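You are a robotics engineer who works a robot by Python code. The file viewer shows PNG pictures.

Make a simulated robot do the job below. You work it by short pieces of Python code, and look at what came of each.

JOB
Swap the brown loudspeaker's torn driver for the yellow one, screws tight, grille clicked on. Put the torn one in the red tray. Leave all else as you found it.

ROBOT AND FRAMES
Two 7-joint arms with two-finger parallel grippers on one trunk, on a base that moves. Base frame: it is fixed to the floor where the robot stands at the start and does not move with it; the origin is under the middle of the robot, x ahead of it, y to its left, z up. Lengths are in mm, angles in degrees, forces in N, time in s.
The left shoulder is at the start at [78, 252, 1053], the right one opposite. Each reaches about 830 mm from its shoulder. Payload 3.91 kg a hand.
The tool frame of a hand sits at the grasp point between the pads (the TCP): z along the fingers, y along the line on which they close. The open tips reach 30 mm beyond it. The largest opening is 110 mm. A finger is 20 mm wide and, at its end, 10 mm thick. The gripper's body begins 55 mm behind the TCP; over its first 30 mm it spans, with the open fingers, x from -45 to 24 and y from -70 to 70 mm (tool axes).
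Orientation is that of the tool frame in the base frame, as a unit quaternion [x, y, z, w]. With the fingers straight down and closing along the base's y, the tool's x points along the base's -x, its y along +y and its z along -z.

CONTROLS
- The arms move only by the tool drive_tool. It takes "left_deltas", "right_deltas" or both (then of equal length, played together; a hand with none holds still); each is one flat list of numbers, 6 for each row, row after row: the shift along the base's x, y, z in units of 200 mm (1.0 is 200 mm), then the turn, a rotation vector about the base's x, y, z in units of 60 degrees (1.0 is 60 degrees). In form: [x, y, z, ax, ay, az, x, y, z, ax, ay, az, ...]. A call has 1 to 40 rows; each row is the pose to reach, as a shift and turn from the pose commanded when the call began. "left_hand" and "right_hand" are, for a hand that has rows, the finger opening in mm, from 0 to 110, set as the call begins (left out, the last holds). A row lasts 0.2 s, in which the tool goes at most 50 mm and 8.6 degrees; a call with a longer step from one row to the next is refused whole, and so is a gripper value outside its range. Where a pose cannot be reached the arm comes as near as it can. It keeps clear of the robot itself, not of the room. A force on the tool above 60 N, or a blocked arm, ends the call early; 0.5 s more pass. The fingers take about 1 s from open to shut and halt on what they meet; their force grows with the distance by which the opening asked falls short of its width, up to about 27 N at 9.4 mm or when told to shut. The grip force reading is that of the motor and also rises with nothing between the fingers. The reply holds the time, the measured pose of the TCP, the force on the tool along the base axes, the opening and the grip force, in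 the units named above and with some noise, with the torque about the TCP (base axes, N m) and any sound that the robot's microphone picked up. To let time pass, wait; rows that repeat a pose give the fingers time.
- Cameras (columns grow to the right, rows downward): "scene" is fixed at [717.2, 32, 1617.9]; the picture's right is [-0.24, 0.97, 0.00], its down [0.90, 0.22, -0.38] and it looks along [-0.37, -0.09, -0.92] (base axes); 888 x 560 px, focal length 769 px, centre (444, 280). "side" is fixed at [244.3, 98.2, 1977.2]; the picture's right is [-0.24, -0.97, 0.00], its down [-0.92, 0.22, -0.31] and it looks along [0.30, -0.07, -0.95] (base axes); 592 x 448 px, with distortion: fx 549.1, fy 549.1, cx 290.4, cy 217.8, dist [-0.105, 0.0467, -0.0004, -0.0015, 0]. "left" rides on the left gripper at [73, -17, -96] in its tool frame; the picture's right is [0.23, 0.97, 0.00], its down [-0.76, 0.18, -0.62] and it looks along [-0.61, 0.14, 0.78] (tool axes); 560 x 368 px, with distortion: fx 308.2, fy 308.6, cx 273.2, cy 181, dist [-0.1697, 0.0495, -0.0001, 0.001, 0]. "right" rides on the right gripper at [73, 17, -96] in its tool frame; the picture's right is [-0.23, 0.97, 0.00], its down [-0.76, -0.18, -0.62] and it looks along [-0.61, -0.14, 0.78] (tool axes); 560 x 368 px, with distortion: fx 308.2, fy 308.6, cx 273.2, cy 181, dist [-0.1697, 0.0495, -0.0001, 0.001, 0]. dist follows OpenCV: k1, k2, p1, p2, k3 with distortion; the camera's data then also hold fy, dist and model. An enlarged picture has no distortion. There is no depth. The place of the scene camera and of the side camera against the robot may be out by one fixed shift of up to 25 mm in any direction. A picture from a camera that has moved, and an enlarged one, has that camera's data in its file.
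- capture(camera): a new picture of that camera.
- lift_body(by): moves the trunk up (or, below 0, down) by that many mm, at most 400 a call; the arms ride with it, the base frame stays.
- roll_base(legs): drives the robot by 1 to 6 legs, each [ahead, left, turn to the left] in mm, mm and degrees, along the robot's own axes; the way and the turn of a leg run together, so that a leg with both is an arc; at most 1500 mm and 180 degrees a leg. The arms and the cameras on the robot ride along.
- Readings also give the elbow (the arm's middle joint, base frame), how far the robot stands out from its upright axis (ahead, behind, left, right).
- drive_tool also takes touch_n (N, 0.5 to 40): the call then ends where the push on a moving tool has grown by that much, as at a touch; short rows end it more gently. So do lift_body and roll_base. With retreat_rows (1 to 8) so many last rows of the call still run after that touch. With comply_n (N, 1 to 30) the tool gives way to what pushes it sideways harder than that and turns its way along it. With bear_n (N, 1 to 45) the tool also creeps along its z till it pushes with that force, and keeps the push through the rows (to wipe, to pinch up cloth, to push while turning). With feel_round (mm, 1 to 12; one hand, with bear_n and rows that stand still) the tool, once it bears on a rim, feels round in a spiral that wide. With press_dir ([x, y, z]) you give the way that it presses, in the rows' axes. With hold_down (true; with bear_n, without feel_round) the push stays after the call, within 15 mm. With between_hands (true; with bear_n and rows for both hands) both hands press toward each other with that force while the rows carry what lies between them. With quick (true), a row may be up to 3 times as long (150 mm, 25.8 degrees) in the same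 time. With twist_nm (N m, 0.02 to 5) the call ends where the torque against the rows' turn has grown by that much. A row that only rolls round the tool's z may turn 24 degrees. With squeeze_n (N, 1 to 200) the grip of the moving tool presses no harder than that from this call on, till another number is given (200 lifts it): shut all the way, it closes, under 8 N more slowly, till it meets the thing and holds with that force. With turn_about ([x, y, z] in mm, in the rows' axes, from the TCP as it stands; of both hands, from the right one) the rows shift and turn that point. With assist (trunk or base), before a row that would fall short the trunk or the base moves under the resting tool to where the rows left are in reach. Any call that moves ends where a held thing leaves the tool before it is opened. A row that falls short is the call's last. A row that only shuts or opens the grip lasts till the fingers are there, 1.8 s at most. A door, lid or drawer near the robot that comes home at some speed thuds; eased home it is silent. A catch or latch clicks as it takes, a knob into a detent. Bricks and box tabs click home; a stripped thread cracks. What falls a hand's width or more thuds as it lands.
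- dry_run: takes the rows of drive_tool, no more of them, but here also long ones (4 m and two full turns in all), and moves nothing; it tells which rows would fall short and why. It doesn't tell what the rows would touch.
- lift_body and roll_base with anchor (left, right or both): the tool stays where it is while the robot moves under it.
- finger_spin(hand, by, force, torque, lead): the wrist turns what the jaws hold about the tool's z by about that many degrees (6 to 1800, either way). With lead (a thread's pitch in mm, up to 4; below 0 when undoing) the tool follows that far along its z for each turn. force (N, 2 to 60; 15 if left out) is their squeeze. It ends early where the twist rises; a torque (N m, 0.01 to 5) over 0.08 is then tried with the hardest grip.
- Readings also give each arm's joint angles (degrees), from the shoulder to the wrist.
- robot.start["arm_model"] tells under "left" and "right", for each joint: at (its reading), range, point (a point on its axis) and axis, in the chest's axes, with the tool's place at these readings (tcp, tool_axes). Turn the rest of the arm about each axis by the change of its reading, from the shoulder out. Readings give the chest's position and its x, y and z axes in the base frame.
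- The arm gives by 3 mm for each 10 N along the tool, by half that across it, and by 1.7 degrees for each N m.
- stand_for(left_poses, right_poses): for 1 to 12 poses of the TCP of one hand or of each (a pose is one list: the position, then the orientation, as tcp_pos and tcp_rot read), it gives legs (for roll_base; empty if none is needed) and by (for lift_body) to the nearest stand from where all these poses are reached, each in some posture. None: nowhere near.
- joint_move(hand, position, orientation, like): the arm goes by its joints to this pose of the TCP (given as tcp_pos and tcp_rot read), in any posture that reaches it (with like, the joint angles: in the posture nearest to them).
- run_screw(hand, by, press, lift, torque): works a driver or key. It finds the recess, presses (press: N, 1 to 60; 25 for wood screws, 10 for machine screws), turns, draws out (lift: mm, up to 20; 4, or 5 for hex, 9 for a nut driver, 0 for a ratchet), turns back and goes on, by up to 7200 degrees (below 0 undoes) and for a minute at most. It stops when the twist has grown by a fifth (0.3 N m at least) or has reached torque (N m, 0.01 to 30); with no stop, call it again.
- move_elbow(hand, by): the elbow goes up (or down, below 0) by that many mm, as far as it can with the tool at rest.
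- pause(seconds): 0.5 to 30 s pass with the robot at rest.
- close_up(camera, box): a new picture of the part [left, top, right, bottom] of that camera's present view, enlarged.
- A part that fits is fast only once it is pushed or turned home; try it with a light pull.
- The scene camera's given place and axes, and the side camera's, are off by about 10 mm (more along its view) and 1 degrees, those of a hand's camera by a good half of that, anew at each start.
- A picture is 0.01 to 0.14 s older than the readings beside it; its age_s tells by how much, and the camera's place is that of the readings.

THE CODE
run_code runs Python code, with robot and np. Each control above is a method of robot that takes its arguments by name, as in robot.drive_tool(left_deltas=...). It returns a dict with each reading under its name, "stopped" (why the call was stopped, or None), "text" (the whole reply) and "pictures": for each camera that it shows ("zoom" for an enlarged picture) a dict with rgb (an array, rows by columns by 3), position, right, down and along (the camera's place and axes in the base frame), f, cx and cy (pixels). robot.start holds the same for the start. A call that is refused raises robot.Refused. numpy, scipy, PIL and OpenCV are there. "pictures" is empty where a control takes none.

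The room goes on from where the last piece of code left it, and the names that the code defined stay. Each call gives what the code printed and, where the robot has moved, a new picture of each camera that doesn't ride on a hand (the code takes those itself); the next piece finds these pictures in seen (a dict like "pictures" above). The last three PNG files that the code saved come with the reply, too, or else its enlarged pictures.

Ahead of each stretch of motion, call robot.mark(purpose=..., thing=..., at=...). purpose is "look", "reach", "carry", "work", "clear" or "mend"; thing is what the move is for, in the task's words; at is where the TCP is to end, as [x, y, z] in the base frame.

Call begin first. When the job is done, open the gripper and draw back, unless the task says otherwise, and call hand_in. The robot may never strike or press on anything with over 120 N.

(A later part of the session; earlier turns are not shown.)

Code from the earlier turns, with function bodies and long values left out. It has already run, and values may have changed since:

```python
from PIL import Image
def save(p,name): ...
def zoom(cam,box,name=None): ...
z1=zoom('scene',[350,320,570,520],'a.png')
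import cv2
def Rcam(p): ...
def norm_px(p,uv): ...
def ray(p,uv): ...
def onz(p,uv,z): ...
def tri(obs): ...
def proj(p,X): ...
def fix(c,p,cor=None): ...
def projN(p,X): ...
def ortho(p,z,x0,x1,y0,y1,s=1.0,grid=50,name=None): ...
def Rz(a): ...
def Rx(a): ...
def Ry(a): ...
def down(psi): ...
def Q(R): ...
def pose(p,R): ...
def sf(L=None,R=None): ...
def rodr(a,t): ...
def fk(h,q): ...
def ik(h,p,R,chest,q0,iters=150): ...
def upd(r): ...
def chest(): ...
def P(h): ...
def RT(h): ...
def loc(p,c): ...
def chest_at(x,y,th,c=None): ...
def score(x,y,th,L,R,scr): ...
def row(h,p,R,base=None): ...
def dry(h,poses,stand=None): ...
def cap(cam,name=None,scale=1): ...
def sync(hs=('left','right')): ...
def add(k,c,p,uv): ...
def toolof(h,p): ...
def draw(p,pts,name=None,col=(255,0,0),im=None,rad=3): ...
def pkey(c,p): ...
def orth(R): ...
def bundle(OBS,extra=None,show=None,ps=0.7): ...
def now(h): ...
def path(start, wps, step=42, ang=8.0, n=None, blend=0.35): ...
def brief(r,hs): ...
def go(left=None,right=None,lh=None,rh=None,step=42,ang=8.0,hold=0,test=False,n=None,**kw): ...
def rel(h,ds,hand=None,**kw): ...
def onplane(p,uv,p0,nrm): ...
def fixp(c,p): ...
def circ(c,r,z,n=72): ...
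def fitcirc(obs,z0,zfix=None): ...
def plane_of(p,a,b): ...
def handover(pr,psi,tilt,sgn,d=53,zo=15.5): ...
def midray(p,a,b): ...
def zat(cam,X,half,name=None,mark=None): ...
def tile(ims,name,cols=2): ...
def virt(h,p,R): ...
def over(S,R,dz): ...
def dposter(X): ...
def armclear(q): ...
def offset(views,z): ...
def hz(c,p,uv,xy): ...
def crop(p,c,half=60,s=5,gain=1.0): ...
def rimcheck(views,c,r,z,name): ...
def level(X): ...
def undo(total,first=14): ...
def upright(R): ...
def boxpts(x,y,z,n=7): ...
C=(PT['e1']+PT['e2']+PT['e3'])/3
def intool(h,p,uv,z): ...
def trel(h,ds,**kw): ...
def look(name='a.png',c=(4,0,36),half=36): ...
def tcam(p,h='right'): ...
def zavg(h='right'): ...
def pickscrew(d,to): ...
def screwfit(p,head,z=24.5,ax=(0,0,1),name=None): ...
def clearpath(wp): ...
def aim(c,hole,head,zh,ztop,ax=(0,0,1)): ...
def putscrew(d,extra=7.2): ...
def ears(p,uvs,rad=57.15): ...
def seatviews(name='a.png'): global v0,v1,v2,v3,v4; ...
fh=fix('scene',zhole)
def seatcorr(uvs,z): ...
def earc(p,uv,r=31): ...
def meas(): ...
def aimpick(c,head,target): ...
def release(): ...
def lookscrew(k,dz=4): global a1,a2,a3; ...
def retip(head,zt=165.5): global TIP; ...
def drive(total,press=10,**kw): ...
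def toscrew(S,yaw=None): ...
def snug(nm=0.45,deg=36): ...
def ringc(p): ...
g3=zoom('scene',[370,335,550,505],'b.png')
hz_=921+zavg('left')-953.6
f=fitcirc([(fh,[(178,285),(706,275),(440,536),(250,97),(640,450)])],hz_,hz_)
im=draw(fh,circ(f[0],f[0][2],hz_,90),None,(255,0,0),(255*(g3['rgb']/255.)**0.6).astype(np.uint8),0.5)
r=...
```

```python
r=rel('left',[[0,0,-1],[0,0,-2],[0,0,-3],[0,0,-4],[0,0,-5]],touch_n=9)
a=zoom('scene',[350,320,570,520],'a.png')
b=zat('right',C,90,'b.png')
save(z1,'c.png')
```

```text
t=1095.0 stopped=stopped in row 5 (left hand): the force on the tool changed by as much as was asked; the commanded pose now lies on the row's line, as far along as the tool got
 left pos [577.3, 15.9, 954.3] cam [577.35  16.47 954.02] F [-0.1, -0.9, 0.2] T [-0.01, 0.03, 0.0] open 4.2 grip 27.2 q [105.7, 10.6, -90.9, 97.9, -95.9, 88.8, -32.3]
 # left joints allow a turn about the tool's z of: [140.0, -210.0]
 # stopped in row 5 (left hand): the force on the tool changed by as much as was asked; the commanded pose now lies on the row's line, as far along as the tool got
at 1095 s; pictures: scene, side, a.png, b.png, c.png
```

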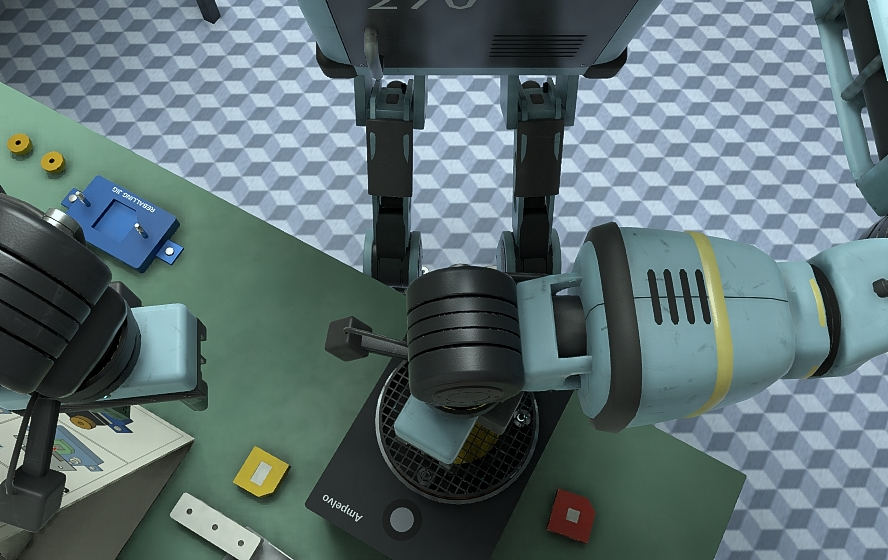

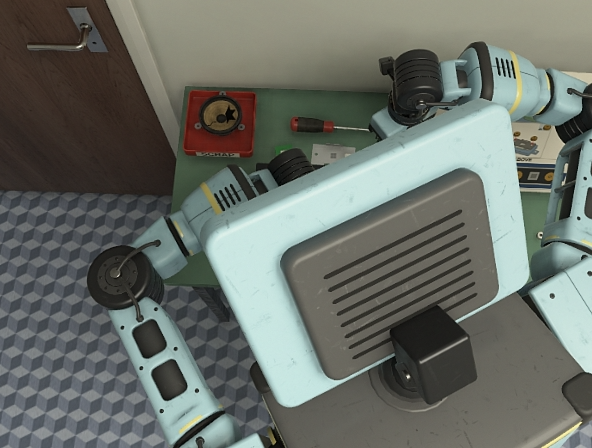

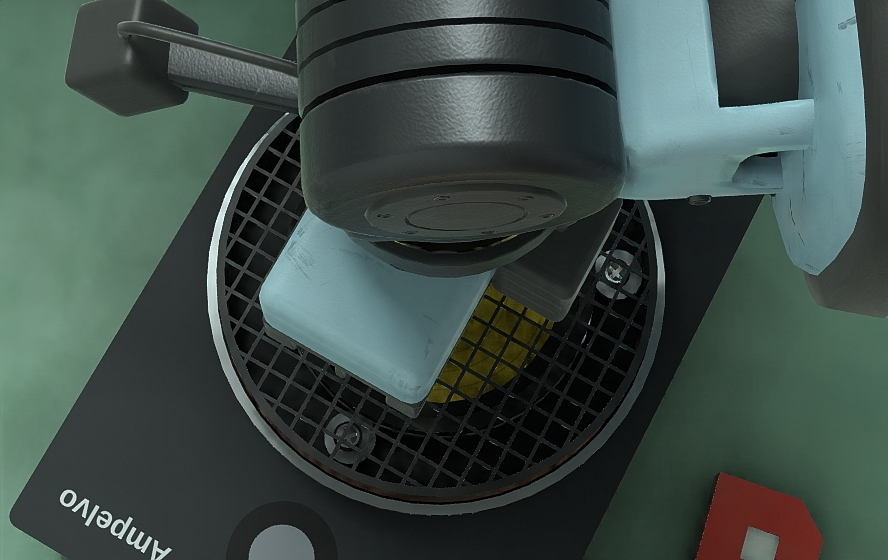

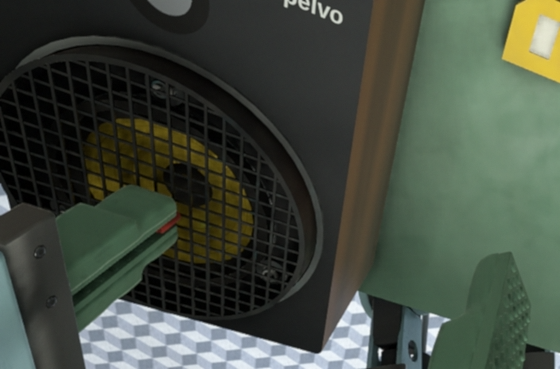

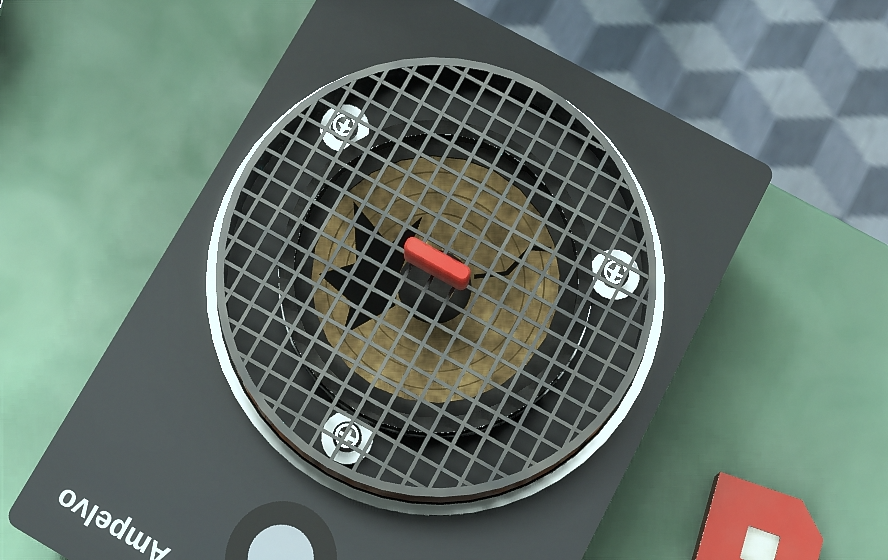

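```python
r=rel('left',[[0,0,0.5],[0,0,1.0],[0,0,1.3],[0,0,1.3],[0,0,1.3],[0,0,1.3]],touch_n=3.5)
a2=zoom('scene',[350,320,570,520],'a.png')
b2=zat('right',C,90,'b.png')
```

```text
t=1096.3 stopped=None
 left pos [577.3, 15.9, 954.3] cam [577.32  16.48 954.03] F [-0.7, -1.1, -3.5] T [0.0, 0.01, 0.03] open 4.2 grip 27.1 q [105.7, 10.6, -90.9, 97.9, -95.9, 88.8, -32.3]
 # left_mean force: [-0.32, -0.32, -3.53]
 # right_mean force: [-0.06, -0.01, 0.15]
 # left joints allow a turn about the tool's z of: [140.0, -210.0]
at 1096 s; pictures: scene, side, a.png, b.png
```

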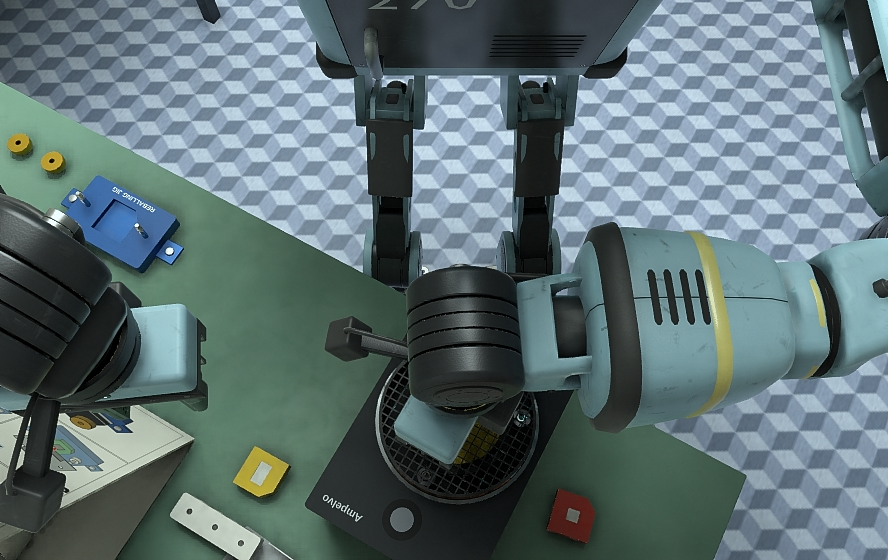

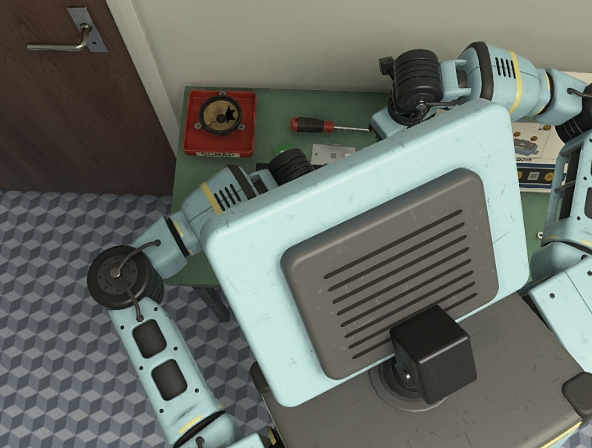

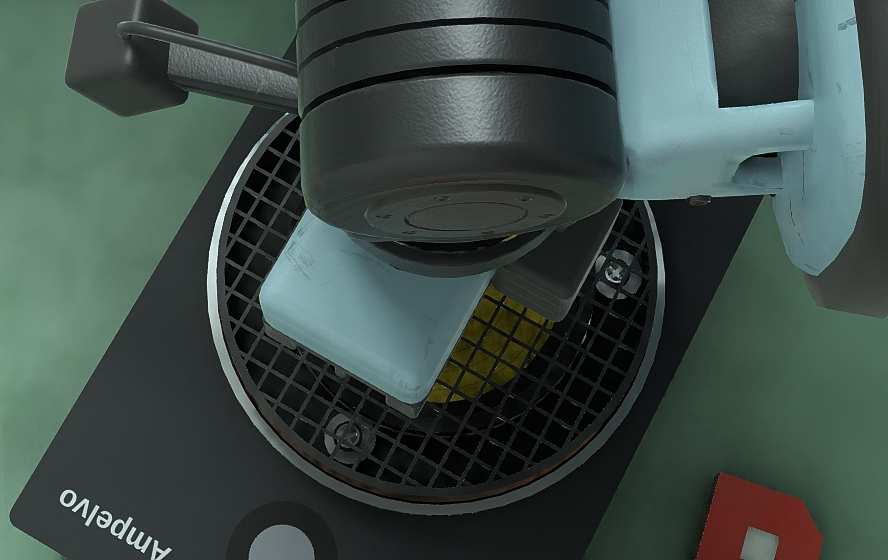

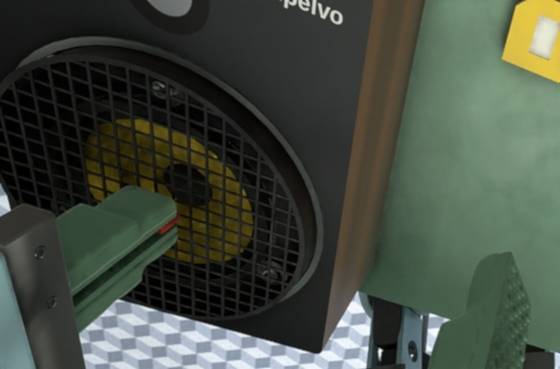

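```python
robot.mark(purpose='clear',thing='grille',at=[585,230,1105])
p,R=now('left')
W=[(p+[0,0,50],R),(np.array([580,90,1070.]),R),(np.array([585,230,1105.]),R)]
go(left=W,test=True)
r=rel('left',[[0,0,-1.0],[0,0,-1.0]],hand=36)
if r['left_opening']>20:
    r=go(left=W)
a3=zoom('scene',[350,320,570,520],'a.png')
b3=zat('right',C,90,'b.png')
```

```text
9 rows every row is in reach
t=1097.0 stopped=None
 left pos [577.5, 15.9, 954.7] cam [577.54  16.47 954.42] F [0.8, 0.0, -0.1] T [0.02, 0.01, 0.02] open 36.2 grip 0.1 q [105.7, 10.6, -90.8, 97.8, -95.9, 88.8, -32.3]
 # left joints allow a turn about the tool's z of: [140.0, -210.0]
t=1099.3 stopped=None
 left pos [585.0, 229.2, 1106.1] cam [ 584.88  228.31 1103.99] F [-0.4, -0.8, 0.2] T [0.0, -0.02, 0.02] open 36.2 grip 0.1 q [117.6, 39.0, -79.4, 101.5, -82.4, 103.0, -55.8]
 # left joints allow a turn about the tool's z of: [110.0, -230.0]
at 1099 s; pictures: scene, side, a.png, b.png
```

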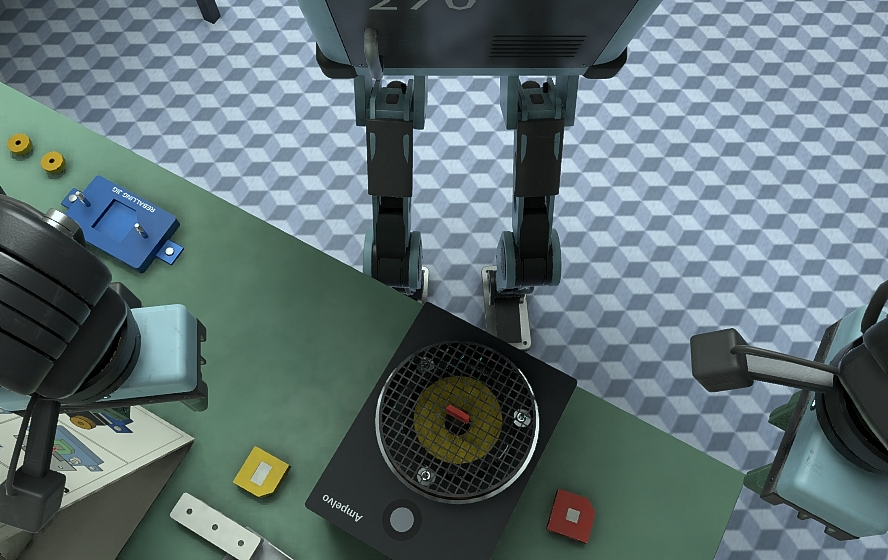

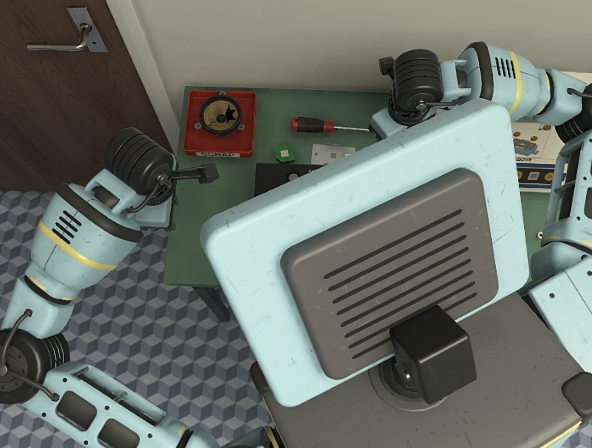

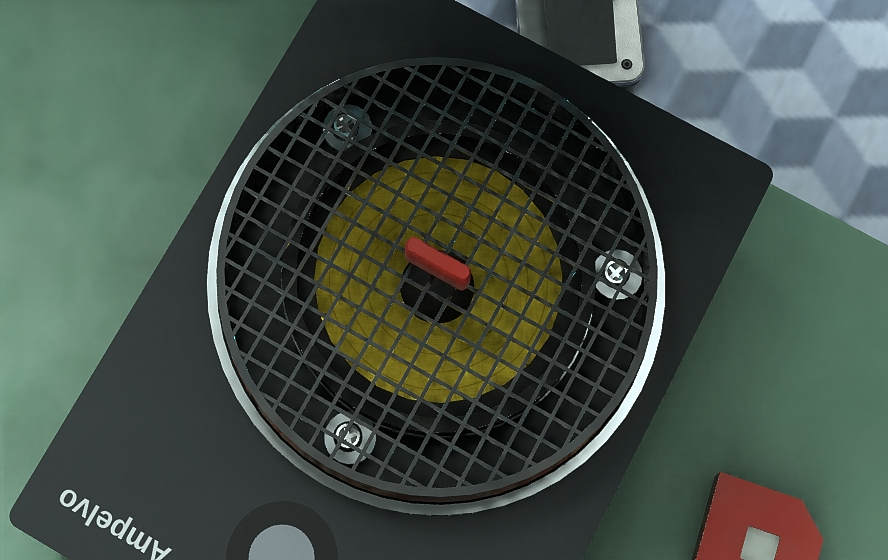

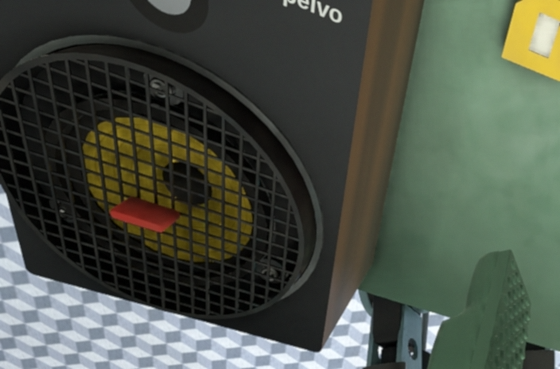

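```python
from PIL import Image
s0=robot.start['pictures']
sc=robot.capture(camera='scene')['pictures']['scene']; sd=robot.capture(camera='side')['pictures']['side']
Image.fromarray(np.vstack([s0['scene']['rgb'],sc['rgb']]).astype(np.uint8)).save('a.png')
Image.fromarray(np.hstack([s0['side']['rgb'],sd['rgb']]).astype(np.uint8)).save('b.png')
zoom('side',[170,60,400,200],'c.png');
```

```text
at 1099 s; pictures: a.png, b.png, c.png
```

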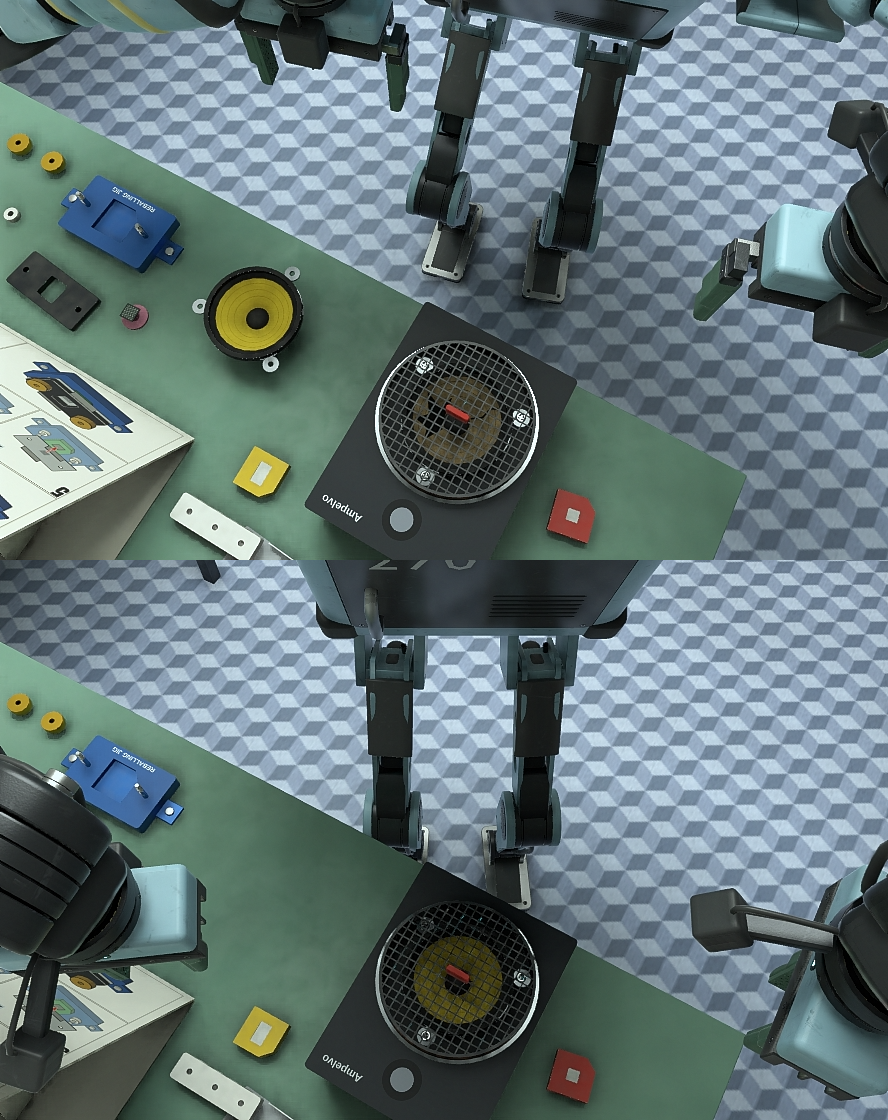

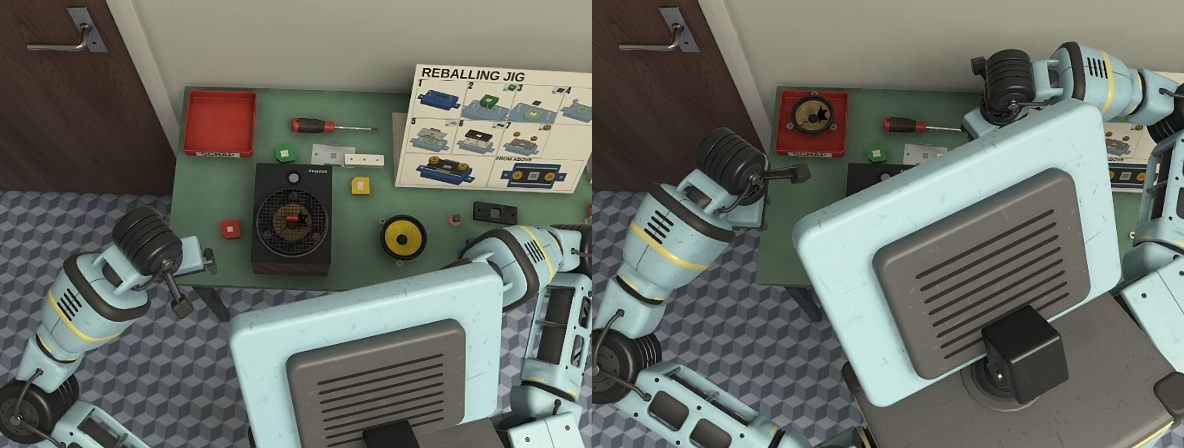

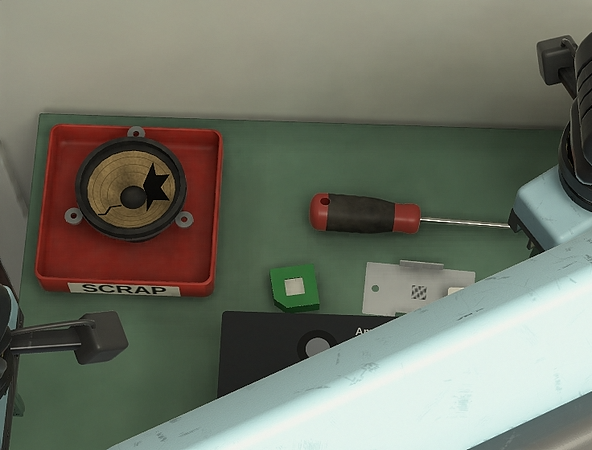

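```python
cap('right','a.png'); cap('left','b.png');
```

```text
at 1099 s; pictures: a.png, b.png
```

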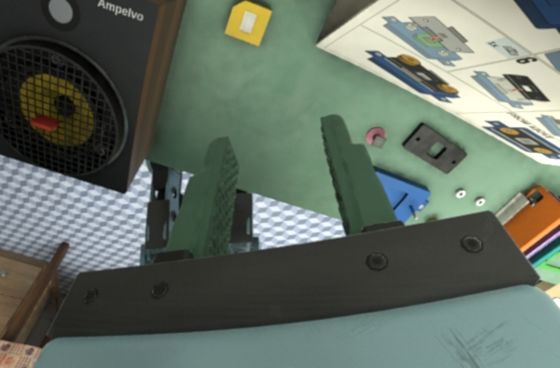

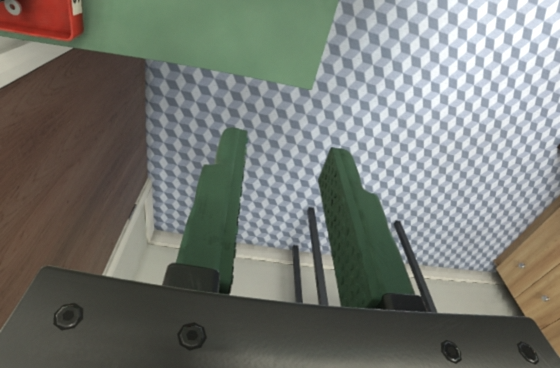

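Request:
hand_in()

```text
Handed in.
```

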